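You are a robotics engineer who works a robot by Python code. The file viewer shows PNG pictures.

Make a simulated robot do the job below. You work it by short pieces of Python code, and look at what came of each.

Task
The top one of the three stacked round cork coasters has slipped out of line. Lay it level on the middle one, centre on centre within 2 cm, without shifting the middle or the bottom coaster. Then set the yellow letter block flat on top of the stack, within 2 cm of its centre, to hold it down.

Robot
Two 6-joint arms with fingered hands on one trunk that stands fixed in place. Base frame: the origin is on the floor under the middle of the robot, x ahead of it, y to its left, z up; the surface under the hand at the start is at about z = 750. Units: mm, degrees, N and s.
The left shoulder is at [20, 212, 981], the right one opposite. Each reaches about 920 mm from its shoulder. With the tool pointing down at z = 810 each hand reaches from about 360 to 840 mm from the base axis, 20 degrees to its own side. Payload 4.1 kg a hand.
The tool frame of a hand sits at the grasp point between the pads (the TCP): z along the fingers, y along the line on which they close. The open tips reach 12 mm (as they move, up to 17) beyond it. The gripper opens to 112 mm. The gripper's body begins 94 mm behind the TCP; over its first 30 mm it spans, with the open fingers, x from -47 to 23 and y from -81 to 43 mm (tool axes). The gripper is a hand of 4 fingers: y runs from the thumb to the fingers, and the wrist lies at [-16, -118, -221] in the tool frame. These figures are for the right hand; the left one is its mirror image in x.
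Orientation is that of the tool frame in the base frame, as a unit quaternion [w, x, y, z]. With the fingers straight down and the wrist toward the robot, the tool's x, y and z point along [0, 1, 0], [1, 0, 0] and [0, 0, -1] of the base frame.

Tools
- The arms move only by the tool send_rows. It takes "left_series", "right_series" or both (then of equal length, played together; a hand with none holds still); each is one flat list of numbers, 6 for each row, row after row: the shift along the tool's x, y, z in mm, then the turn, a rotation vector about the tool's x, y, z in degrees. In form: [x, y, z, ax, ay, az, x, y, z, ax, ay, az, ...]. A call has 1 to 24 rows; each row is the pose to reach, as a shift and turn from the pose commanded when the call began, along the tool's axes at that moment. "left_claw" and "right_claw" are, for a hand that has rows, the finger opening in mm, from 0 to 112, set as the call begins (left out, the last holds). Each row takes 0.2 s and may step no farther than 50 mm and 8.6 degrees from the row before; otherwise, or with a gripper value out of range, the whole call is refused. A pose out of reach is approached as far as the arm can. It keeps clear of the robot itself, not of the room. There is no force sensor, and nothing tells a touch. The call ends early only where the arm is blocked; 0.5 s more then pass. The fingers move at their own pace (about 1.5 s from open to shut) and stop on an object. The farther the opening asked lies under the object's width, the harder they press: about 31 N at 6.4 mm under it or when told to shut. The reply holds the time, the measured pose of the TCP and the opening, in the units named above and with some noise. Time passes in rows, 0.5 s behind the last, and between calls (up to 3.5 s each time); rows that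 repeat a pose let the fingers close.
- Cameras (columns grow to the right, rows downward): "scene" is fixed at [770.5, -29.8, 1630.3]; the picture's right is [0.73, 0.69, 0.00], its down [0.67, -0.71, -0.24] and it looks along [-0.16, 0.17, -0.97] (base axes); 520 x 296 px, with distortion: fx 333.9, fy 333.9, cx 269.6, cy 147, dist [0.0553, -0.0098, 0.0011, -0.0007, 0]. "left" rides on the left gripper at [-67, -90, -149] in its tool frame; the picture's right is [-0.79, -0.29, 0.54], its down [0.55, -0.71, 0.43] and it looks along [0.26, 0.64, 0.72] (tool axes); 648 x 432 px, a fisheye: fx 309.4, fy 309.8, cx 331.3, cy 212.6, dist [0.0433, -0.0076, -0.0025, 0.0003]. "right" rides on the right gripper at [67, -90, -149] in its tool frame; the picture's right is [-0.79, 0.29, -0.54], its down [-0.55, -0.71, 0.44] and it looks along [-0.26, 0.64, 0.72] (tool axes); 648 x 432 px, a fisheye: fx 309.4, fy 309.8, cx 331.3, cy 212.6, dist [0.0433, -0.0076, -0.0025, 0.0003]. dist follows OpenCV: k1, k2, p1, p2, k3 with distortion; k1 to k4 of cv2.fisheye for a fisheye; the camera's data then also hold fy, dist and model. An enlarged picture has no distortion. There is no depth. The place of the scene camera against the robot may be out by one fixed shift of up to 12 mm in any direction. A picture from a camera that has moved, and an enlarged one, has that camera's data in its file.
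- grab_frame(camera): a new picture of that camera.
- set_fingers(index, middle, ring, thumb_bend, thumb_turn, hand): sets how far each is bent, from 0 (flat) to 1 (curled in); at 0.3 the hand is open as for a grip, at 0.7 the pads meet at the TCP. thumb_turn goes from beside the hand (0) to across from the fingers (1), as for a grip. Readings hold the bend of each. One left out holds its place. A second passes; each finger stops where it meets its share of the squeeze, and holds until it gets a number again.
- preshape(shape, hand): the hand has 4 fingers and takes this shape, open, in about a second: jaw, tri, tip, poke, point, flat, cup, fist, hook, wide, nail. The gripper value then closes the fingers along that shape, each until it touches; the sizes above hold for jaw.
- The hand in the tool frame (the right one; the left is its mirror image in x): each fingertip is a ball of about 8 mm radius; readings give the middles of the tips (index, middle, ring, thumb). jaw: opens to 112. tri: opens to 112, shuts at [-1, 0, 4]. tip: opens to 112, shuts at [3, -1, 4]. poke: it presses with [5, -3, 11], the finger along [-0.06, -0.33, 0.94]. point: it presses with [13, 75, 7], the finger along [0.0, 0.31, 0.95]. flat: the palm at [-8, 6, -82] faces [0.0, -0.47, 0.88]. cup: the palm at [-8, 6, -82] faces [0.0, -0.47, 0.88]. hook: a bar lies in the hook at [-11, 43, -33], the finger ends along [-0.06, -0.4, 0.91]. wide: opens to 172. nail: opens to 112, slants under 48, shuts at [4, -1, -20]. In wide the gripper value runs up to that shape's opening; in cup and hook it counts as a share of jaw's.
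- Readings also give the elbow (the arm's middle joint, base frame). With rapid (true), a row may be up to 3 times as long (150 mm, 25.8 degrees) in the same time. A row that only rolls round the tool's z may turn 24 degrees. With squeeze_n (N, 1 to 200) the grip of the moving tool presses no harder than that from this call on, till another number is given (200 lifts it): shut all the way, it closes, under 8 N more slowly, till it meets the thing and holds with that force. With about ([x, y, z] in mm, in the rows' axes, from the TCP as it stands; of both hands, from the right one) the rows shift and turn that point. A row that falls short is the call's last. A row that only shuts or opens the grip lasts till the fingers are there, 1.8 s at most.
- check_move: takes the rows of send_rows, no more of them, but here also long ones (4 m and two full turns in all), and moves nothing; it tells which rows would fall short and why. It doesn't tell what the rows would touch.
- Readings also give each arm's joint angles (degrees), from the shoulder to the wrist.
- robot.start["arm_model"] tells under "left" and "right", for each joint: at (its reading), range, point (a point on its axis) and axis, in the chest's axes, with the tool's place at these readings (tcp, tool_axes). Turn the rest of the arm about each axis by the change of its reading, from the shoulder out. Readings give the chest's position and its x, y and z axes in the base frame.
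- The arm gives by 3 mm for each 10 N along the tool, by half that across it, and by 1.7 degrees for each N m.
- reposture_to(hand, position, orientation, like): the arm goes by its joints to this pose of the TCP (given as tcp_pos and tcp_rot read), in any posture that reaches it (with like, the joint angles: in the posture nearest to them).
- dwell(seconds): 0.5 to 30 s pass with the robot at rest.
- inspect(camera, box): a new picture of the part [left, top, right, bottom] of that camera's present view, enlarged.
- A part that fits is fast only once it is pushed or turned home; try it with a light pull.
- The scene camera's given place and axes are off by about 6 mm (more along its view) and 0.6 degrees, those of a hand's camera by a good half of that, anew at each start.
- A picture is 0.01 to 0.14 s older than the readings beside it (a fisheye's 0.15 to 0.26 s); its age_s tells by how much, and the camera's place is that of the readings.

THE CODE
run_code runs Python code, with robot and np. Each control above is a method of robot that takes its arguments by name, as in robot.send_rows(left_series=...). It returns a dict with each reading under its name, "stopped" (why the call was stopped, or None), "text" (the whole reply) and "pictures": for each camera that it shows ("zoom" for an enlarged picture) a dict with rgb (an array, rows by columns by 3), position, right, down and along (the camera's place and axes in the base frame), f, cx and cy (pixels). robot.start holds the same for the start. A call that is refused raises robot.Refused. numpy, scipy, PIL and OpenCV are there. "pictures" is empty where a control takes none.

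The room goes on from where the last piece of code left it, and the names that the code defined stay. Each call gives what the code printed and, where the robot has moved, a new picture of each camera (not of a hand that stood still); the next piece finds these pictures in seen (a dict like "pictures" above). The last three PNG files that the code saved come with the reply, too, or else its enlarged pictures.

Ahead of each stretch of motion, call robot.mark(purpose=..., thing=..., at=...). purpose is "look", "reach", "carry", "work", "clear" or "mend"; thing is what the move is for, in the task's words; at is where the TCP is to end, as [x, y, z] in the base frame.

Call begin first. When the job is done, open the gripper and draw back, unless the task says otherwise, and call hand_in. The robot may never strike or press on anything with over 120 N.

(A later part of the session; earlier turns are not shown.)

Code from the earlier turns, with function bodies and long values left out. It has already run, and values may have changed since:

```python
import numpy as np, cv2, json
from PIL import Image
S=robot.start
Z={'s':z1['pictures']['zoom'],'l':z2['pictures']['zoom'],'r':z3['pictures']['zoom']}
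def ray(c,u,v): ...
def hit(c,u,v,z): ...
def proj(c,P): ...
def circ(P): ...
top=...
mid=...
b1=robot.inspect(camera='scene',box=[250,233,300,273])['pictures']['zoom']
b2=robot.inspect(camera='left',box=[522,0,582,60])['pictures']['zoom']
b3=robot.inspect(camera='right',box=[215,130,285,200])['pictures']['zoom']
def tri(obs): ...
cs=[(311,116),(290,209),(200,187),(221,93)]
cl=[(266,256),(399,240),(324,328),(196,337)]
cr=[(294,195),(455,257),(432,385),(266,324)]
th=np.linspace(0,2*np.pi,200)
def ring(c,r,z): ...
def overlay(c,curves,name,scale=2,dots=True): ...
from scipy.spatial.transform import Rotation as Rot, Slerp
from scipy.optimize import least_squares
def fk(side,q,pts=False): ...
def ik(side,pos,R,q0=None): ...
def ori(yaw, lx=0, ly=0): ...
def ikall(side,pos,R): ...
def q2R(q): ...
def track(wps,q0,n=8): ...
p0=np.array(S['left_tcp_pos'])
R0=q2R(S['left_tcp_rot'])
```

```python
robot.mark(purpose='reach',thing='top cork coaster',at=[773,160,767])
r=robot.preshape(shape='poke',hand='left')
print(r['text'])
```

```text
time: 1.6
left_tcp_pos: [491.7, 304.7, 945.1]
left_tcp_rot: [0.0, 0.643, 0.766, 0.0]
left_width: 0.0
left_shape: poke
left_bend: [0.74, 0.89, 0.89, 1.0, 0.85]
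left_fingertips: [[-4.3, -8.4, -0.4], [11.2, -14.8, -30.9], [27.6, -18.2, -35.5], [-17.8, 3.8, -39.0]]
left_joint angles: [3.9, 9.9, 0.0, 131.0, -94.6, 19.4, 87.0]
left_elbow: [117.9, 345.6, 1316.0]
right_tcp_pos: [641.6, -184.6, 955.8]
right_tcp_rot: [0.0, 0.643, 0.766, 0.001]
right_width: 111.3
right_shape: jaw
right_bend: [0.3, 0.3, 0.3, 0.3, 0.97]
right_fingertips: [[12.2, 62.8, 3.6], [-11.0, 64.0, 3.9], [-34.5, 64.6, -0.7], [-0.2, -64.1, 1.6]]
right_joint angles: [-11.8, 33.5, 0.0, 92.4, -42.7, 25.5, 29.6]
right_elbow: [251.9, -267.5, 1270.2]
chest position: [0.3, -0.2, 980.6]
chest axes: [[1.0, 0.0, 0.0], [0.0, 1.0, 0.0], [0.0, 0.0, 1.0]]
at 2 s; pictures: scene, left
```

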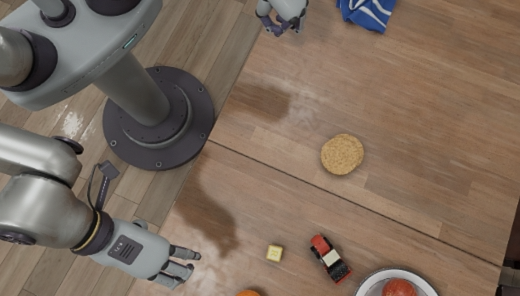

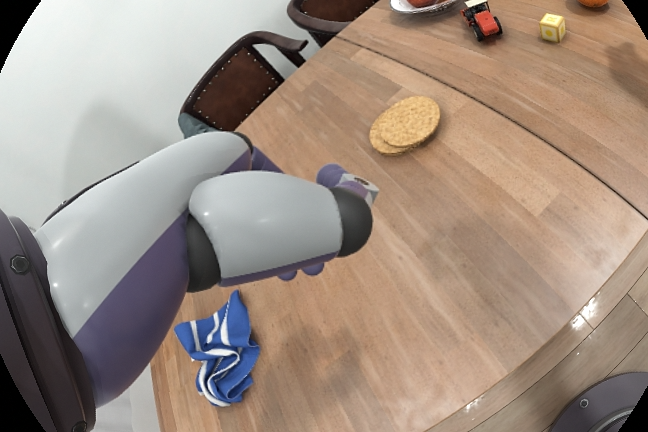

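```python
g=robot.grab_frame(camera='left'); print(g['text'])
CMD={'p':np.array([491.8,304.7,945.0]),'R':q2R([0.0,0.643,0.766,0.0])}
def rows_from(poses):
    out=[]
    for p,R in poses:
        out+=list(CMD['R'].T@(np.array(p)-CMD['p']))+list(np.degrees(Rot.from_matrix(CMD['R'].T@R).as_rotvec()))
    return [round(float(x),3) for x in out]
def ease(n):
    s=np.linspace(0,1,n+1)[1:]; return 0.5*(s*s*(3-2*s))+0.5*s
def bez(P,s):
    P=[np.array(p,float) for p in P]
    while len(P)>1: P=[a+(b-a)*s for a,b in zip(P[:-1],P[1:])]
    return P[0]
def path(ctrl,R1,n,R0=None,p0=None):
    R0=CMD['R'] if R0 is None else R0; p0=CMD['p'] if p0 is None else p0
    sl=Slerp([0,1],Rot.from_matrix([R0,R1]))
    return [(bez([p0]+list(ctrl),s),sl(min(s,1)).as_matrix()) for s in ease(n)]
def steps(poses):
    P=[(CMD['p'],CMD['R'])]+poses
    return [round(float(np.linalg.norm(b[0]-a[0]))) for a,b in zip(P[:-1],P[1:])],[round(float(np.degrees(Rot.from_matrix(a[1].T@b[1]).magnitude())),1) for a,b in zip(P[:-1],P[1:])]
def go(poses,**kw):
    r=robot.send_rows(left_series=rows_from(poses),**kw)
    CMD['p']=np.array(poses[-1][0],float);CMD['R']=poses[-1][1]
    print('stopped',r['stopped'],'t',r['time'],'pos',r['left_tcp_pos'],'cmd',CMD['p'].round(1),'rot err',np.degrees(Rot.from_matrix(q2R(r['left_tcp_rot'])@CMD['R'].T).as_rotvec()).round(2),'w',r['left_width'])
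    print(r['left_fingertips'],r['left_joint angles'])
    return r
Rp=ori(10,10,0)
ps=path([[740,175,900],[772,160,815]],Rp,10)
print(steps(ps)); print(robot.check_move(left_series=rows_from(ps))['text'])
```

```text
taken
([35, 45, 50, 50, 46, 39, 32, 24, 18, 12], [0.6, 0.9, 1.1, 1.2, 1.2, 1.2, 1.2, 1.1, 0.9, 0.6])
every row is in reach
left fingertips at the last pose, as now bent (base frame): [[765.0, 154.0, 814.0], [752.0, 167.0, 843.0], [744.0, 183.0, 847.0], [773.0, 142.0, 854.0]]
at 2 s; pictures: scene
```

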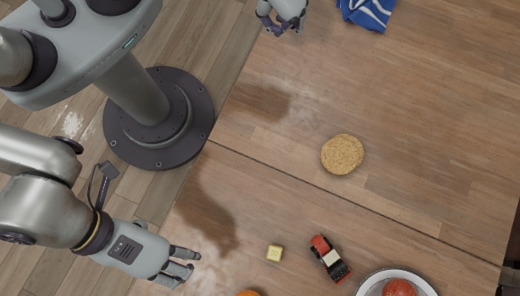

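```python
tipT=np.array([-4.3,-8.4,-0.4])
def tcp_for(tip,R,off=None): return np.array(tip,float)-R@(tipT if off is None else off)
pH=tcp_for([772.5,160,795],Rp)
robot.mark(purpose='reach',thing='top cork coaster',at=tcp_for([772.5,162,763],Rp).round().tolist())
ps=path([[760,170,890],pH],Rp,11)
print(steps(ps))
r=go(ps)
```

```text
([34, 43, 48, 48, 45, 40, 34, 27, 21, 16, 11], [0.6, 0.8, 0.9, 1.0, 1.1, 1.1, 1.1, 1.0, 0.9, 0.8, 0.6])
stopped None t 4.3 pos [780.3, 165.0, 797.4] cmd [780.  165.7 796.1] rot err [-0.1   0.22  0.25] w 0.0
[[-4.5, -12.6, -2.5], [10.7, -16.0, -34.7], [27.1, -21.4, -44.4], [-16.7, -1.3, -39.1]] [-4.0, 63.0, 0.0, 74.8, -105.4, 24.7, 101.3]
at 4 s; pictures: scene, left
```

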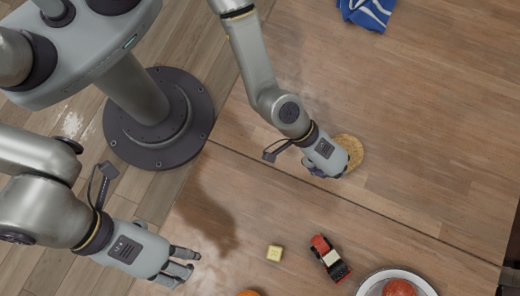

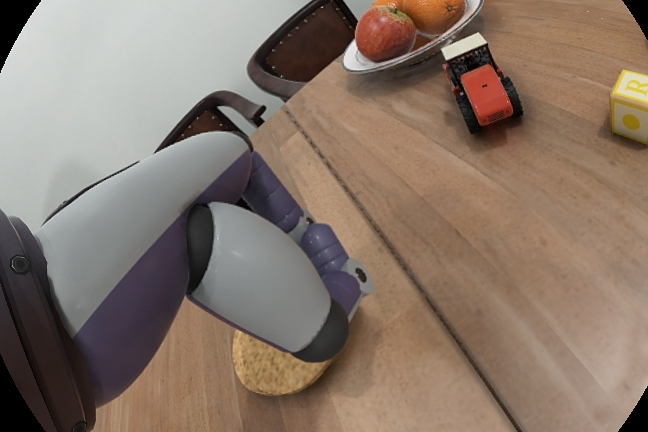

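```python
print(r['text'])
LH=seen['left']
a=robot.inspect(camera='right',box=[40,0,170,100]); ra=a['pictures']['zoom']
la=robot.inspect(camera='left',box=[220,260,390,410])['pictures']['zoom']
g=robot.grab_frame(camera='right'); print(g.keys())
Rm=q2R(r['left_tcp_rot']);pm=np.array(r['left_tcp_pos'])
tips=[pm+Rm@np.array(t) for t in r['left_fingertips']]; print(np.round(tips,1))
def ball(c,P,rad=8):
    d=P-c['position'];d/=np.linalg.norm(d);a=np.cross(d,[0,0,1]);a/=np.linalg.norm(a);b=np.cross(d,a)
    return P+rad*(np.outer(np.cos(th[::4]),a)+np.outer(np.sin(th[::4]),b))
def stack(ct=(777.5,230),cm=(780,250),z=750): return [(ring(ct,50,z+15),(255,0,0)),(ring(cm,50,z+10),(0,255,0)),(ring(cm,50,z),(255,255,255))]
overlay(ra,stack()+[(ball(ra,t),(0,255,255)) for t in tips],'o1.png',scale=1.5)
overlay(la,stack()+[(ball(la,t),(0,255,255)) for t in tips],'o2.png',scale=1.5)
```

```text
time: 4.3
left_tcp_pos: [780.3, 165.0, 797.4]
left_tcp_rot: [0.055, 0.639, 0.765, 0.065]
left_width: 0.0
left_shape: poke
left_bend: [0.76, 0.91, 0.94, 1.0, 0.87]
left_fingertips: [[-4.5, -12.6, -2.5], [10.7, -16.0, -34.7], [27.1, -21.4, -44.4], [-16.7, -1.3, -39.1]]
left_joint angles: [-4.0, 63.0, 0.0, 74.8, -105.4, 24.7, 101.3]
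left_elbow: [362.4, 235.1, 1117.6]
right_tcp_pos: [641.6, -184.7, 955.8]
right_tcp_rot: [0.0, 0.643, 0.766, 0.001]
right_width: 111.3
right_shape: jaw
right_bend: [0.3, 0.3, 0.3, 0.3, 0.97]
right_fingertips: [[12.2, 62.8, 3.6], [-11.0, 64.0, 3.9], [-34.5, 64.6, -0.7], [-0.2, -64.1, 1.6]]
right_joint angles: [-11.8, 33.5, 0.0, 92.4, -42.7, 25.5, 29.6]
right_elbow: [251.9, -267.5, 1270.2]
left joints allow a turn about the tool's z of: [20.0, -50.0]
chest position: [0.3, -0.2, 980.6]
chest axes: [[1.0, 0.0, 0.0], [0.0, 1.0, 0.0], [0.0, 0.0, 1.0]]
dict_keys(['stopped', 'text', 'taken', 'pictures'])
[[768.5 158.3 797.7]
 [757.1 171.7 828.9]
 [747.3 186.6 837.5]
 [775.5 147.2 835.7]]
at 4 s; pictures: o1.png, o2.png
```

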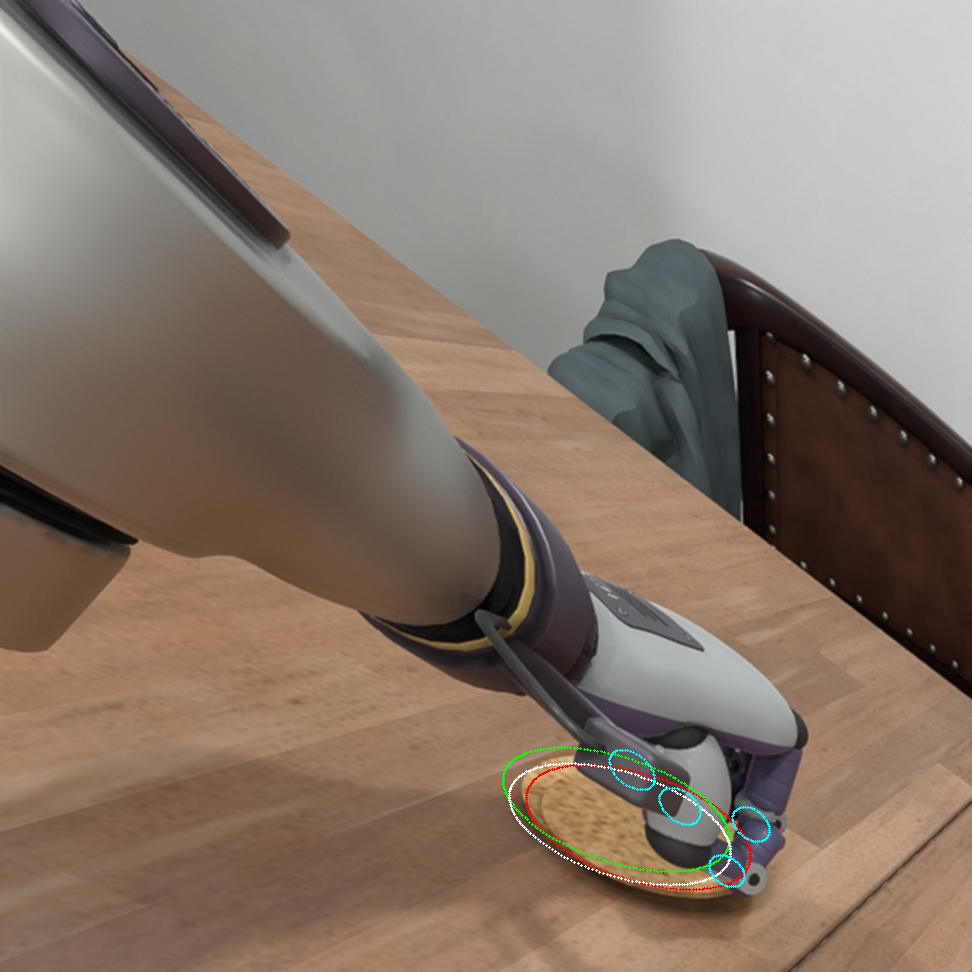

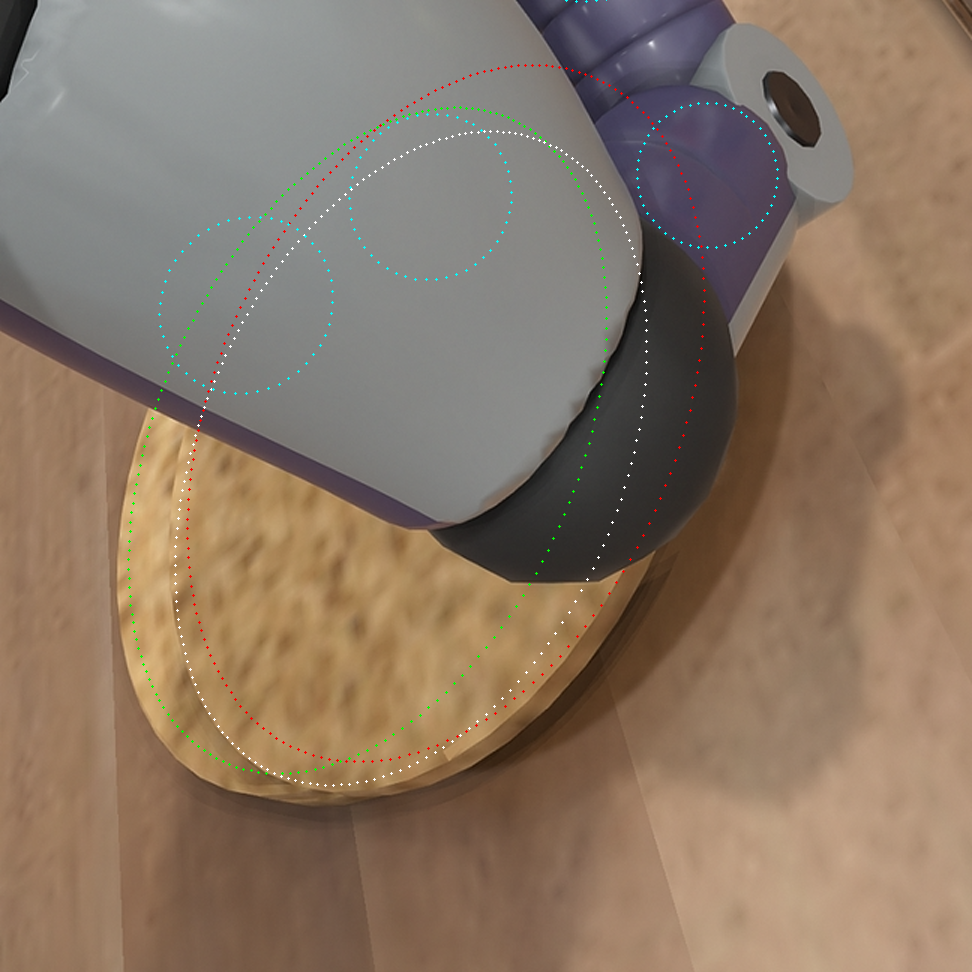

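```python
P,res=tri([(la,792/1.5,110/1.5),(ra,757/1.5,879/1.5)]); print(P,res,Rm.T@(P-pm))
rb=robot.inspect(camera='right',box=[105,50,155,95])['pictures']['zoom']
overlay(rb,[(ball(rb,t),(0,255,255)) for t in tips],'o1.png',scale=1.5)
sb=robot.inspect(camera='scene',box=[290,125,375,190])['pictures']['zoom']
overlay(sb,stack()+[(ball(sb,t),(0,255,255)) for t in tips],'o2.png',scale=2)
lb=robot.inspect(camera='left',box=[230,140,400,340])['pictures']['zoom']
overlay(lb,[(ball(lb,t),(0,255,255)) for t in tips],'o3.png',scale=1.5)
```

```text
[773.72587809 145.54261242 800.09675239] [2.7 2.7] [-17.97974764  -9.33388111  -4.32305703]
at 4 s; pictures: o1.png, o2.png, o3.png
```

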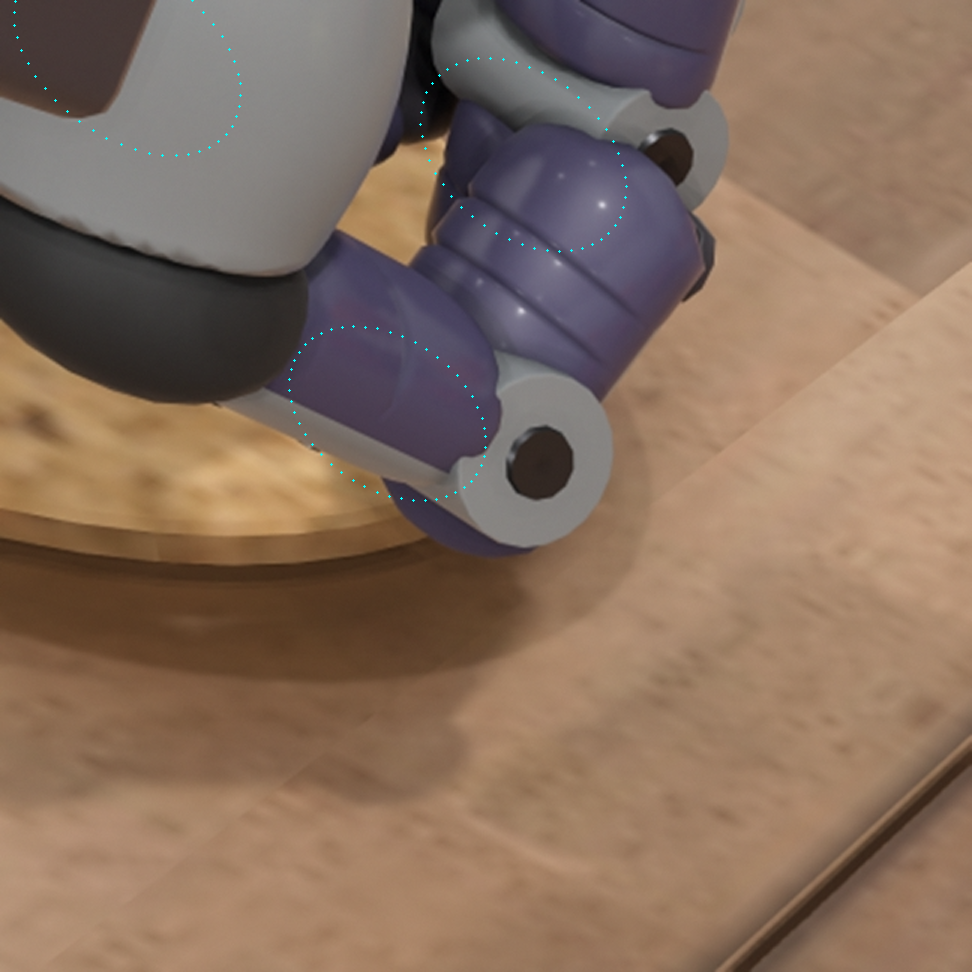

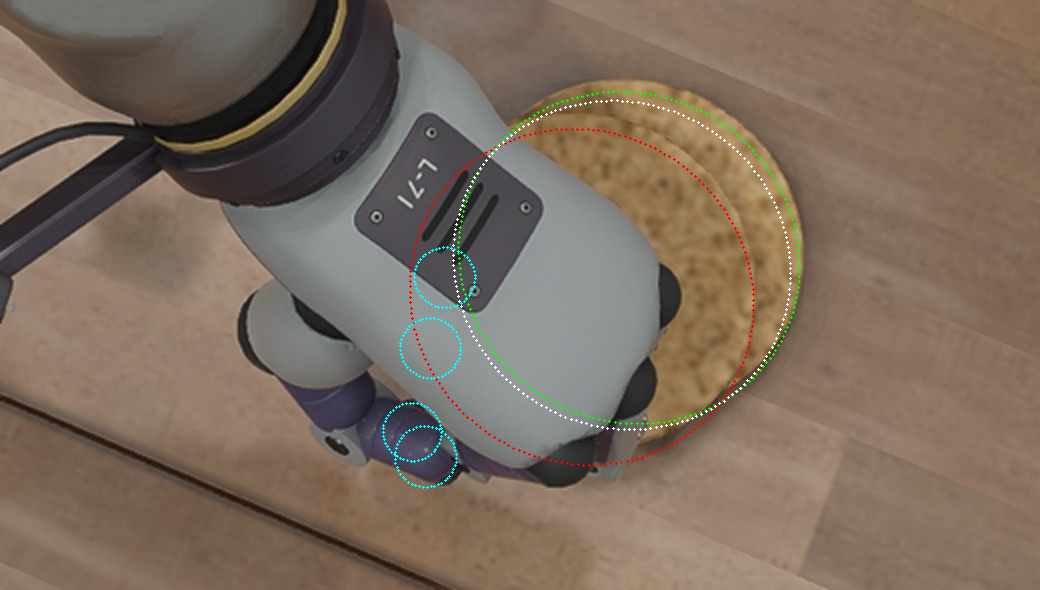

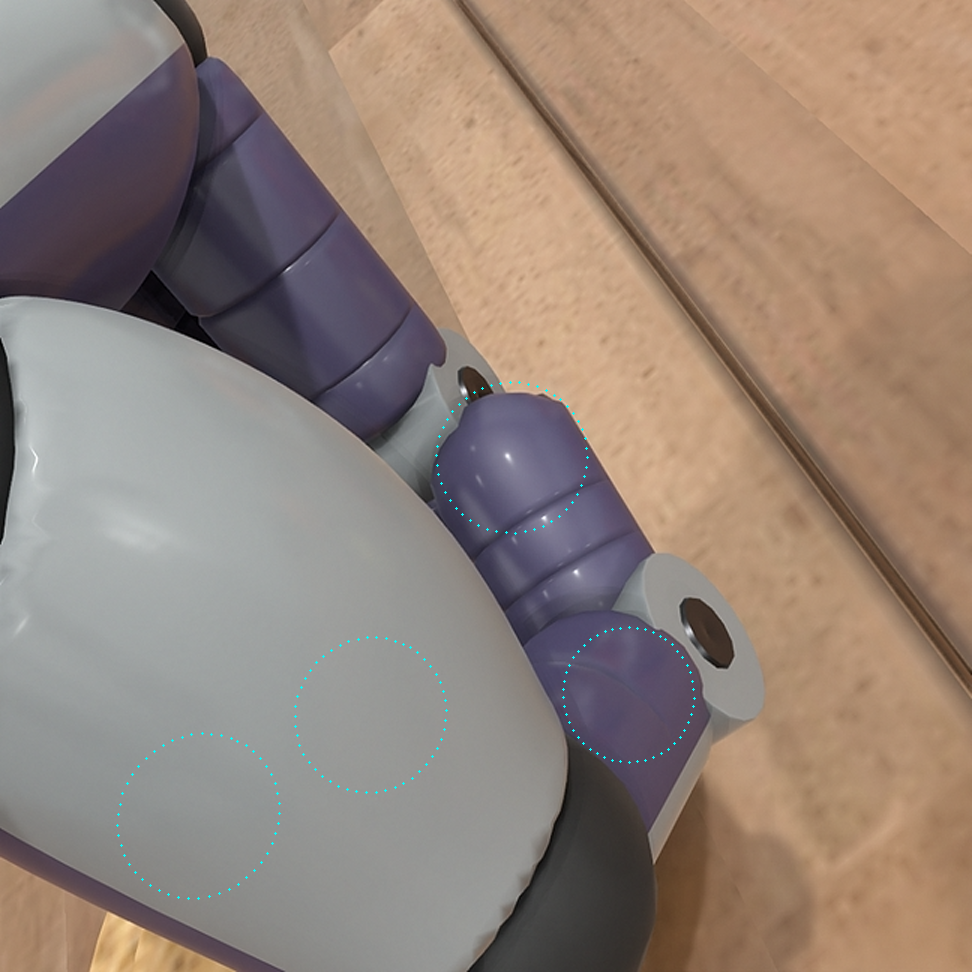

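```python
P,res=tri([(lb,707/1.5,633/1.5),(sb,337/2,444/2)]); print('knuckle',P,res,Rm.T@(P-pm))
P,res=tri([(rb,540/1.5,462/1.5),(sb,337/2,444/2)]); print('knuckle',P,res,Rm.T@(P-pm))
Image.fromarray(cv2.resize(la['rgb'],None,fx=2,fy=2,interpolation=cv2.INTER_CUBIC)).save('a.png')
lc=robot.inspect(camera='left',box=[225,325,345,405])['pictures']['zoom']
Image.fromarray(cv2.resize(lc['rgb'],None,fx=2,fy=2,interpolation=cv2.INTER_CUBIC)).save('b.png')
ld=robot.inspect(camera='left',box=[570,55,648,155])['pictures']['zoom']
Image.fromarray(ld['rgb']).save('c.png')
```

```text
knuckle [756.56430274 136.15353977 819.46739506] [0.9 0.9] [-24.18572929 -24.33931362 -26.55409249]
knuckle [759.10231195 133.92624884 818.28993225] [4.3 4.3] [-26.82786473 -22.4688203  -25.03451712]
at 4 s; pictures: a.png, b.png, c.png
```

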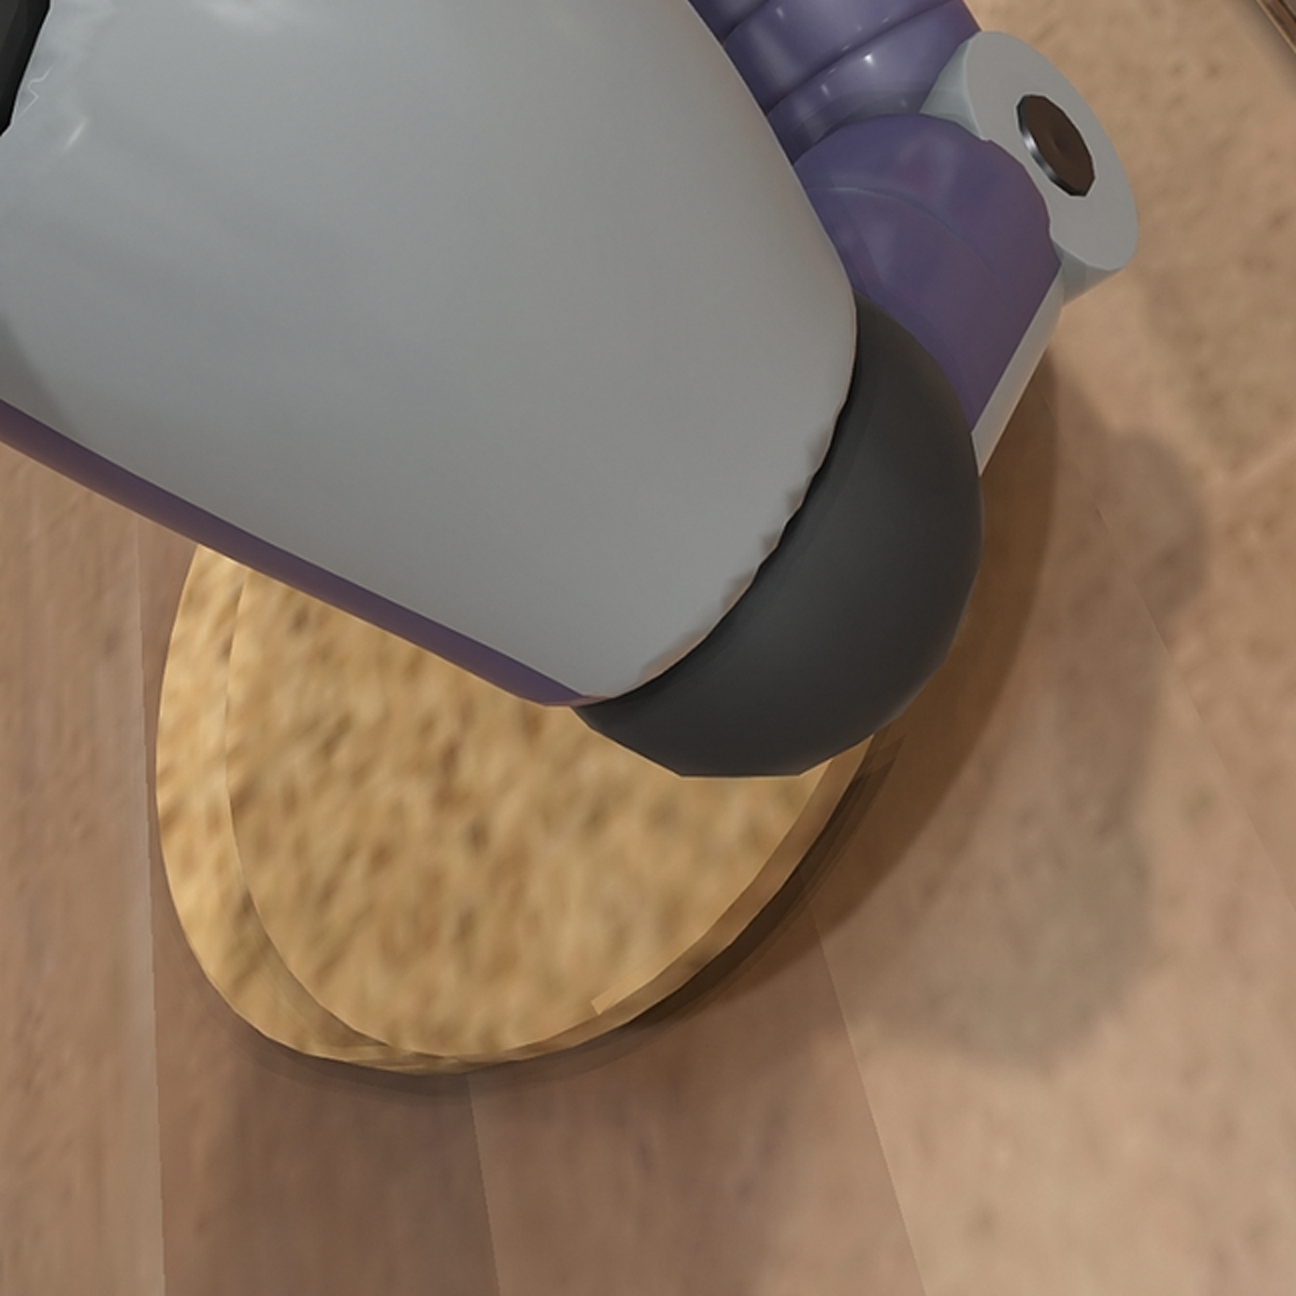

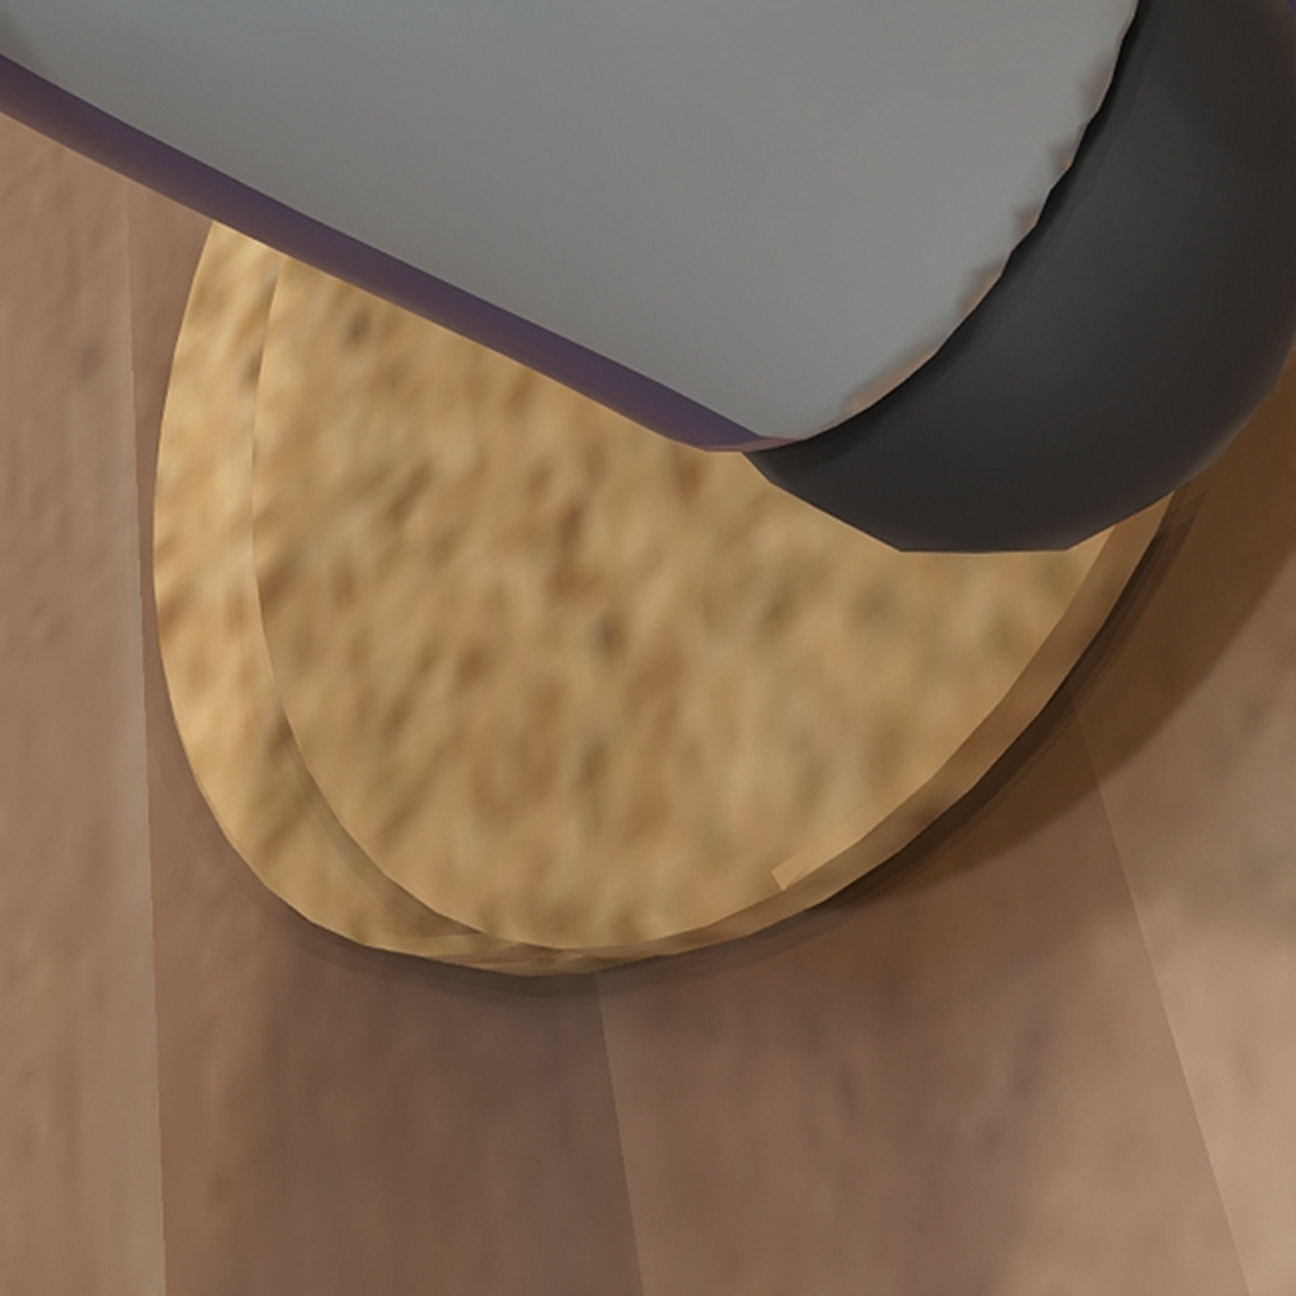

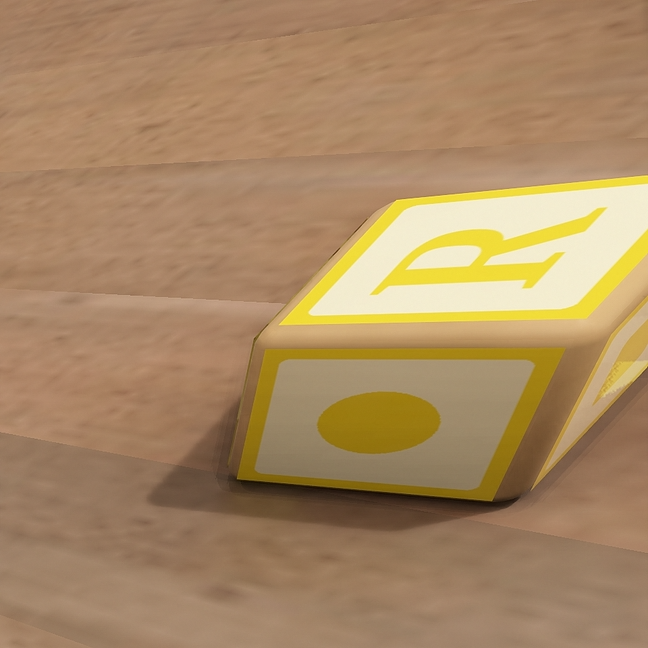

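```python
def adj(c,e):
    # e: shift (camera axes) 3, rotation deg (camera axes) 3
    A=np.stack([c['right'],c['down'],c['along']],1); U,_,Vt=np.linalg.svd(A);A=U@Vt
    A2=A@Rot.from_rotvec(np.radians(e[3:])).as_matrix()
    d=dict(c); d['position']=c['position']+A@e[:3]; d['right'],d['down'],d['along']=A2.T
    return d
h=lambda L,s:[((u+.5)/s-.5,(v+.5)/s-.5) for u,v in L]
RIM=[('s',Z['s'],top['s'],'t'),('s',Z['s'],mid['s'],'m'),('l',Z['l'],top['l'],'t'),('l',Z['l'],mid['l'],'m'),('r',Z['r'],top['r'],'t'),('r',Z['r'],mid['r'],'m'),
 ('l',lc,h([(283,258),(254,440),(262,620),(310,770),(400,885),(480,930),(580,947),(700,925),(790,885),(930,778),(1030,660),(1110,530)],2),'t'),
 ('l',lc,h([(213,225),(172,360),(153,530),(165,680),(205,800),(270,890),(370,945)],2),'m')]
PTS=[('s',b1,cs,[0,1,2,3]),('r',b3,cr,[0,1,2,3]),('l',b2,cl,[1,2,3,0]),('l',ld,[(397,199),(279,325),(589,319)],[1,0,3])]
PTS[2]=('l',b2,[cl[(i+3)%4] for i in range(4)],[0,1,2,3])
TIP=[('l',lb,h([(512,468)],1.5)[0],tips[3]),('r',rb,h([(570,205)],1.5)[0],tips[3]),('s',sb,h([(418,445)],2)[0],tips[3])]
def unpack(x): return dict(t=x[0:2],m=x[2:4],z=x[4],r=x[5],b=x[6:9],yaw=x[9],f=x[10],e={'l':x[11:17],'r':x[17:23],'s':x[23:29]})
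def corners(u):
    a=np.radians(u['yaw']); ex=np.array([np.cos(a),np.sin(a),0]);ey=np.array([-np.sin(a),np.cos(a),0])
    return [u['b']+u['f']/2*(i*ex+j*ey) for i,j in ((1,1),(1,-1),(-1,-1),(-1,1))]
def resid(x):
    u=unpack(x);R=[]
    for k,c,pts,w in RIM:
        cc=adj(c,u['e'][k]); z=u['z']+(15 if w[0]=='t' else 10)
        for p in pts:
            P=hit(cc,*p,z); R.append((np.linalg.norm(P[:2]-u[w])-u['r'])/0.8)
    K=corners(u)
    for k,c,pts,ids in PTS:
        cc=adj(c,u['e'][k])
        for p,i in zip(pts,ids): R+=list(np.cross(K[i]-cc['position'],ray(cc,*p))/0.7)
    for k,c,p,P in TIP:
        cc=adj(c,u['e'][k]); R+=list(np.cross(P-cc['position'],ray(cc,*p))/1.5)
    for k,sp,sr in (('l',2.2,.25),('r',2.2,.25),('s',6,.4)): R+=list(u['e'][k][:3]/sp)+list(u['e'][k][3:]/sr)
    R.append((u['z']-750)/5)
    return np.array(R)
x0=np.r_[777,230,780,250,750,50,817,-65,784.5,30,29.3,np.zeros(18)]
s=least_squares(resid,x0);U=unpack(s.x);sd=np.sqrt(np.diag(np.linalg.inv(s.jac.T@s.jac)))
np.set_printoptions(precision=2,suppress=True)
print(U,'\n',sd[:11],np.sqrt(np.mean(s.fun**2)))
```

```text
{'t': array([778.55, 231.27]), 'm': array([781.45, 250.56]), 'z': np.float64(751.0103873655218), 'r': np.float64(49.470880002167775), 'b': array([818.4 , -62.77, 783.83]), 'yaw': np.float64(29.494628148175725), 'f': np.float64(29.25044358080608), 'e': {'l': array([-0.08, -1.43,  5.19,  0.08, -0.02, -0.01]), 'r': array([ 0.48,  0.63, -4.05,  0.19, -0.24,  0.08]), 's': array([ 2.63,  0.74,  6.11, -0.12, -0.02,  0.37])}} 
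 [1.02 1.08 1.04 1.13 1.34 0.18 1.4  1.03 1.75 0.58 0.32] 0.6472454961528499
at 4 s; pictures: none, as the robot has not moved
```

```python
E=U['e']
P,res=tri([(adj(lb,E['l']),470/1.5,385/1.5),(adj(rb,E['r']),668/1.5,157/1.5),(adj(sb,E['s']),240,238)]); print('index knuckle',P,res,Rm.T@(P-pm))
tipT=np.array(r['left_fingertips'][0])
d=np.r_[U['m']-U['t'],0];d/=np.linalg.norm(d)
zt=762.8
A=np.r_[U['t'],zt]-d*(50+8+7); Bp=np.r_[U['m'],zt]-d*(50+8+4.5)
print(d,A,Bp)
pA=tcp_for(A,Rp);pB=tcp_for(Bp,Rp)
ps=path([pA+[0,-2,12],pA],Rp,5)
p2=[(pA+(pB-pA)*s,Rp) for s in ease(8)]
print(steps(ps+p2)); print(robot.check_move(left_series=rows_from(ps+p2))['text'])
robot.mark(purpose='work',thing='top cork coaster',at=pB.round().tolist())
r=go(ps+p2)
Rm=q2R(r['left_tcp_rot']);pm=np.array(r['left_tcp_pos'])
tips2=[pm+Rm@np.array(t) for t in r['left_fingertips']]; print(np.round(tips2,1))
le=robot.inspect(camera='left',box=[225,270,385,400])['pictures']['zoom']
se=robot.inspect(camera='scene',box=[305,125,380,185])['pictures']['zoom']
re=robot.inspect(camera='right',box=[55,20,150,95])['pictures']['zoom']
```

```text
index knuckle [791.42 152.52 834.53] [1.  1.3 0.8] [-14.3   14.89 -35.09]
[0.15 0.99 0.  ] [768.92 166.99 762.8 ] [772.18 188.75 762.8 ]
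([7, 9, 9, 7, 4, 2, 3, 3, 3, 3, 3, 3, 2], [0.0, 0.0, 0.0, 0.0, 0.0, 0.0, 0.0, 0.0, 0.0, 0.0, 0.0, 0.0, 0.0])
every row is in reach
left fingertips at the last pose, as now bent (base frame): [[773.0, 188.0, 763.0], [761.0, 202.0, 794.0], [752.0, 217.0, 803.0], [780.0, 177.0, 801.0]]
stopped None t 7.2 pos [784.3, 194.8, 763.9] cmd [784.  195.4 762.5] rot err [-0.1   0.22  0.25] w 0.0
[[-4.5, -12.6, -2.5], [10.7, -16.0, -34.7], [27.1, -21.4, -44.4], [-16.7, -1.3, -39.1]] [0.6, 65.5, 0.0, 73.3, -113.1, 22.2, 106.0]
[[772.5 188.1 764.2]
 [761.1 201.5 795.4]
 [751.3 216.4 804. ]
 [779.5 177.  802.2]]
at 7 s; pictures: scene, left, 026_zoom.png, 027_zoom.png, 028_zoom.png
```

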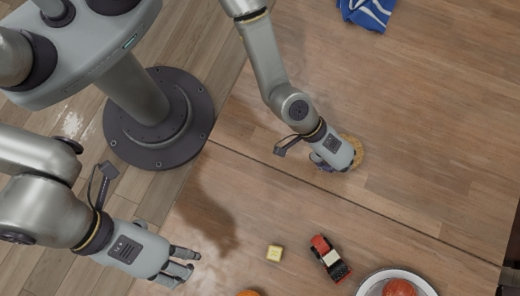

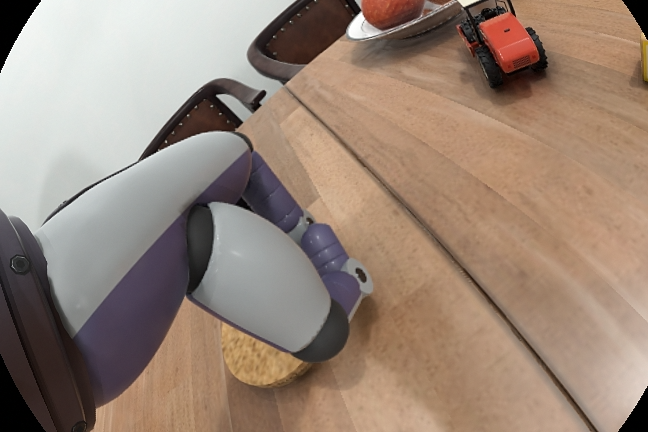

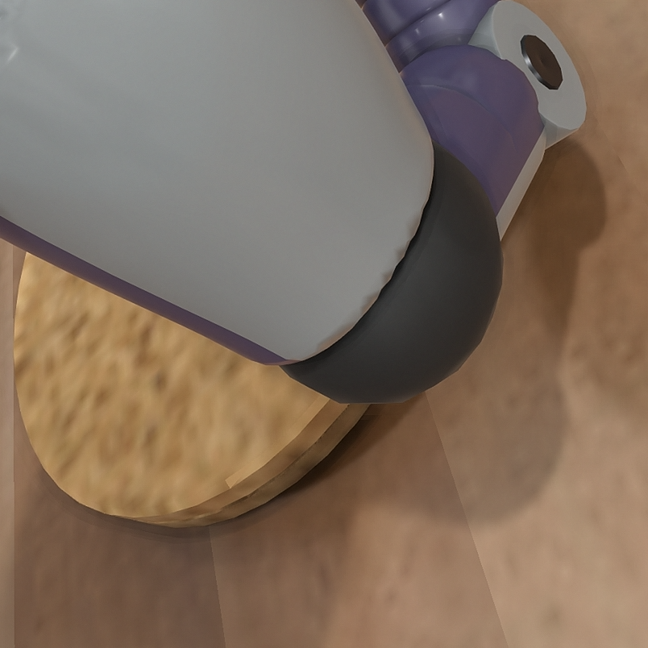

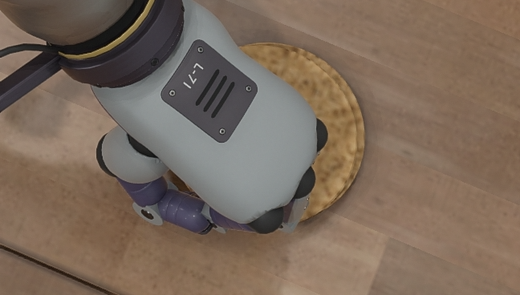

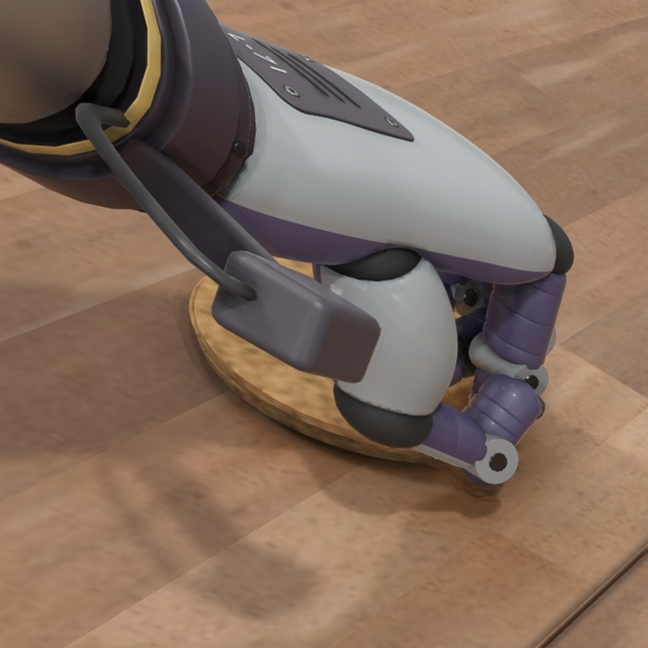

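```python
sf=robot.inspect(camera='scene',box=[330,128,372,178])['pictures']['zoom']
lf=robot.inspect(camera='left',box=[212,315,332,395])['pictures']['zoom']
def st(ct): return [(ring(ct,49.6,766),(255,0,0)),(ring(U['m'],49.6,761),(0,255,0)),(ring(U['m'],49.6,751),(255,255,255))]
ct=U['m']-d[:2]*5
overlay(adj(se,E['s']),st(ct),'o1.png',scale=3)
overlay(adj(lf,E['l']),st(ct),'o2.png',scale=2)
Image.fromarray(cv2.resize(np.hstack([Z['s']['rgb'][20:270,220:390],se['rgb'][20:270,220:390]]),None,fx=4,fy=4,interpolation=cv2.INTER_CUBIC)).save('o3.png')
```

```text
at 7 s; pictures: o1.png, o2.png, o3.png
```

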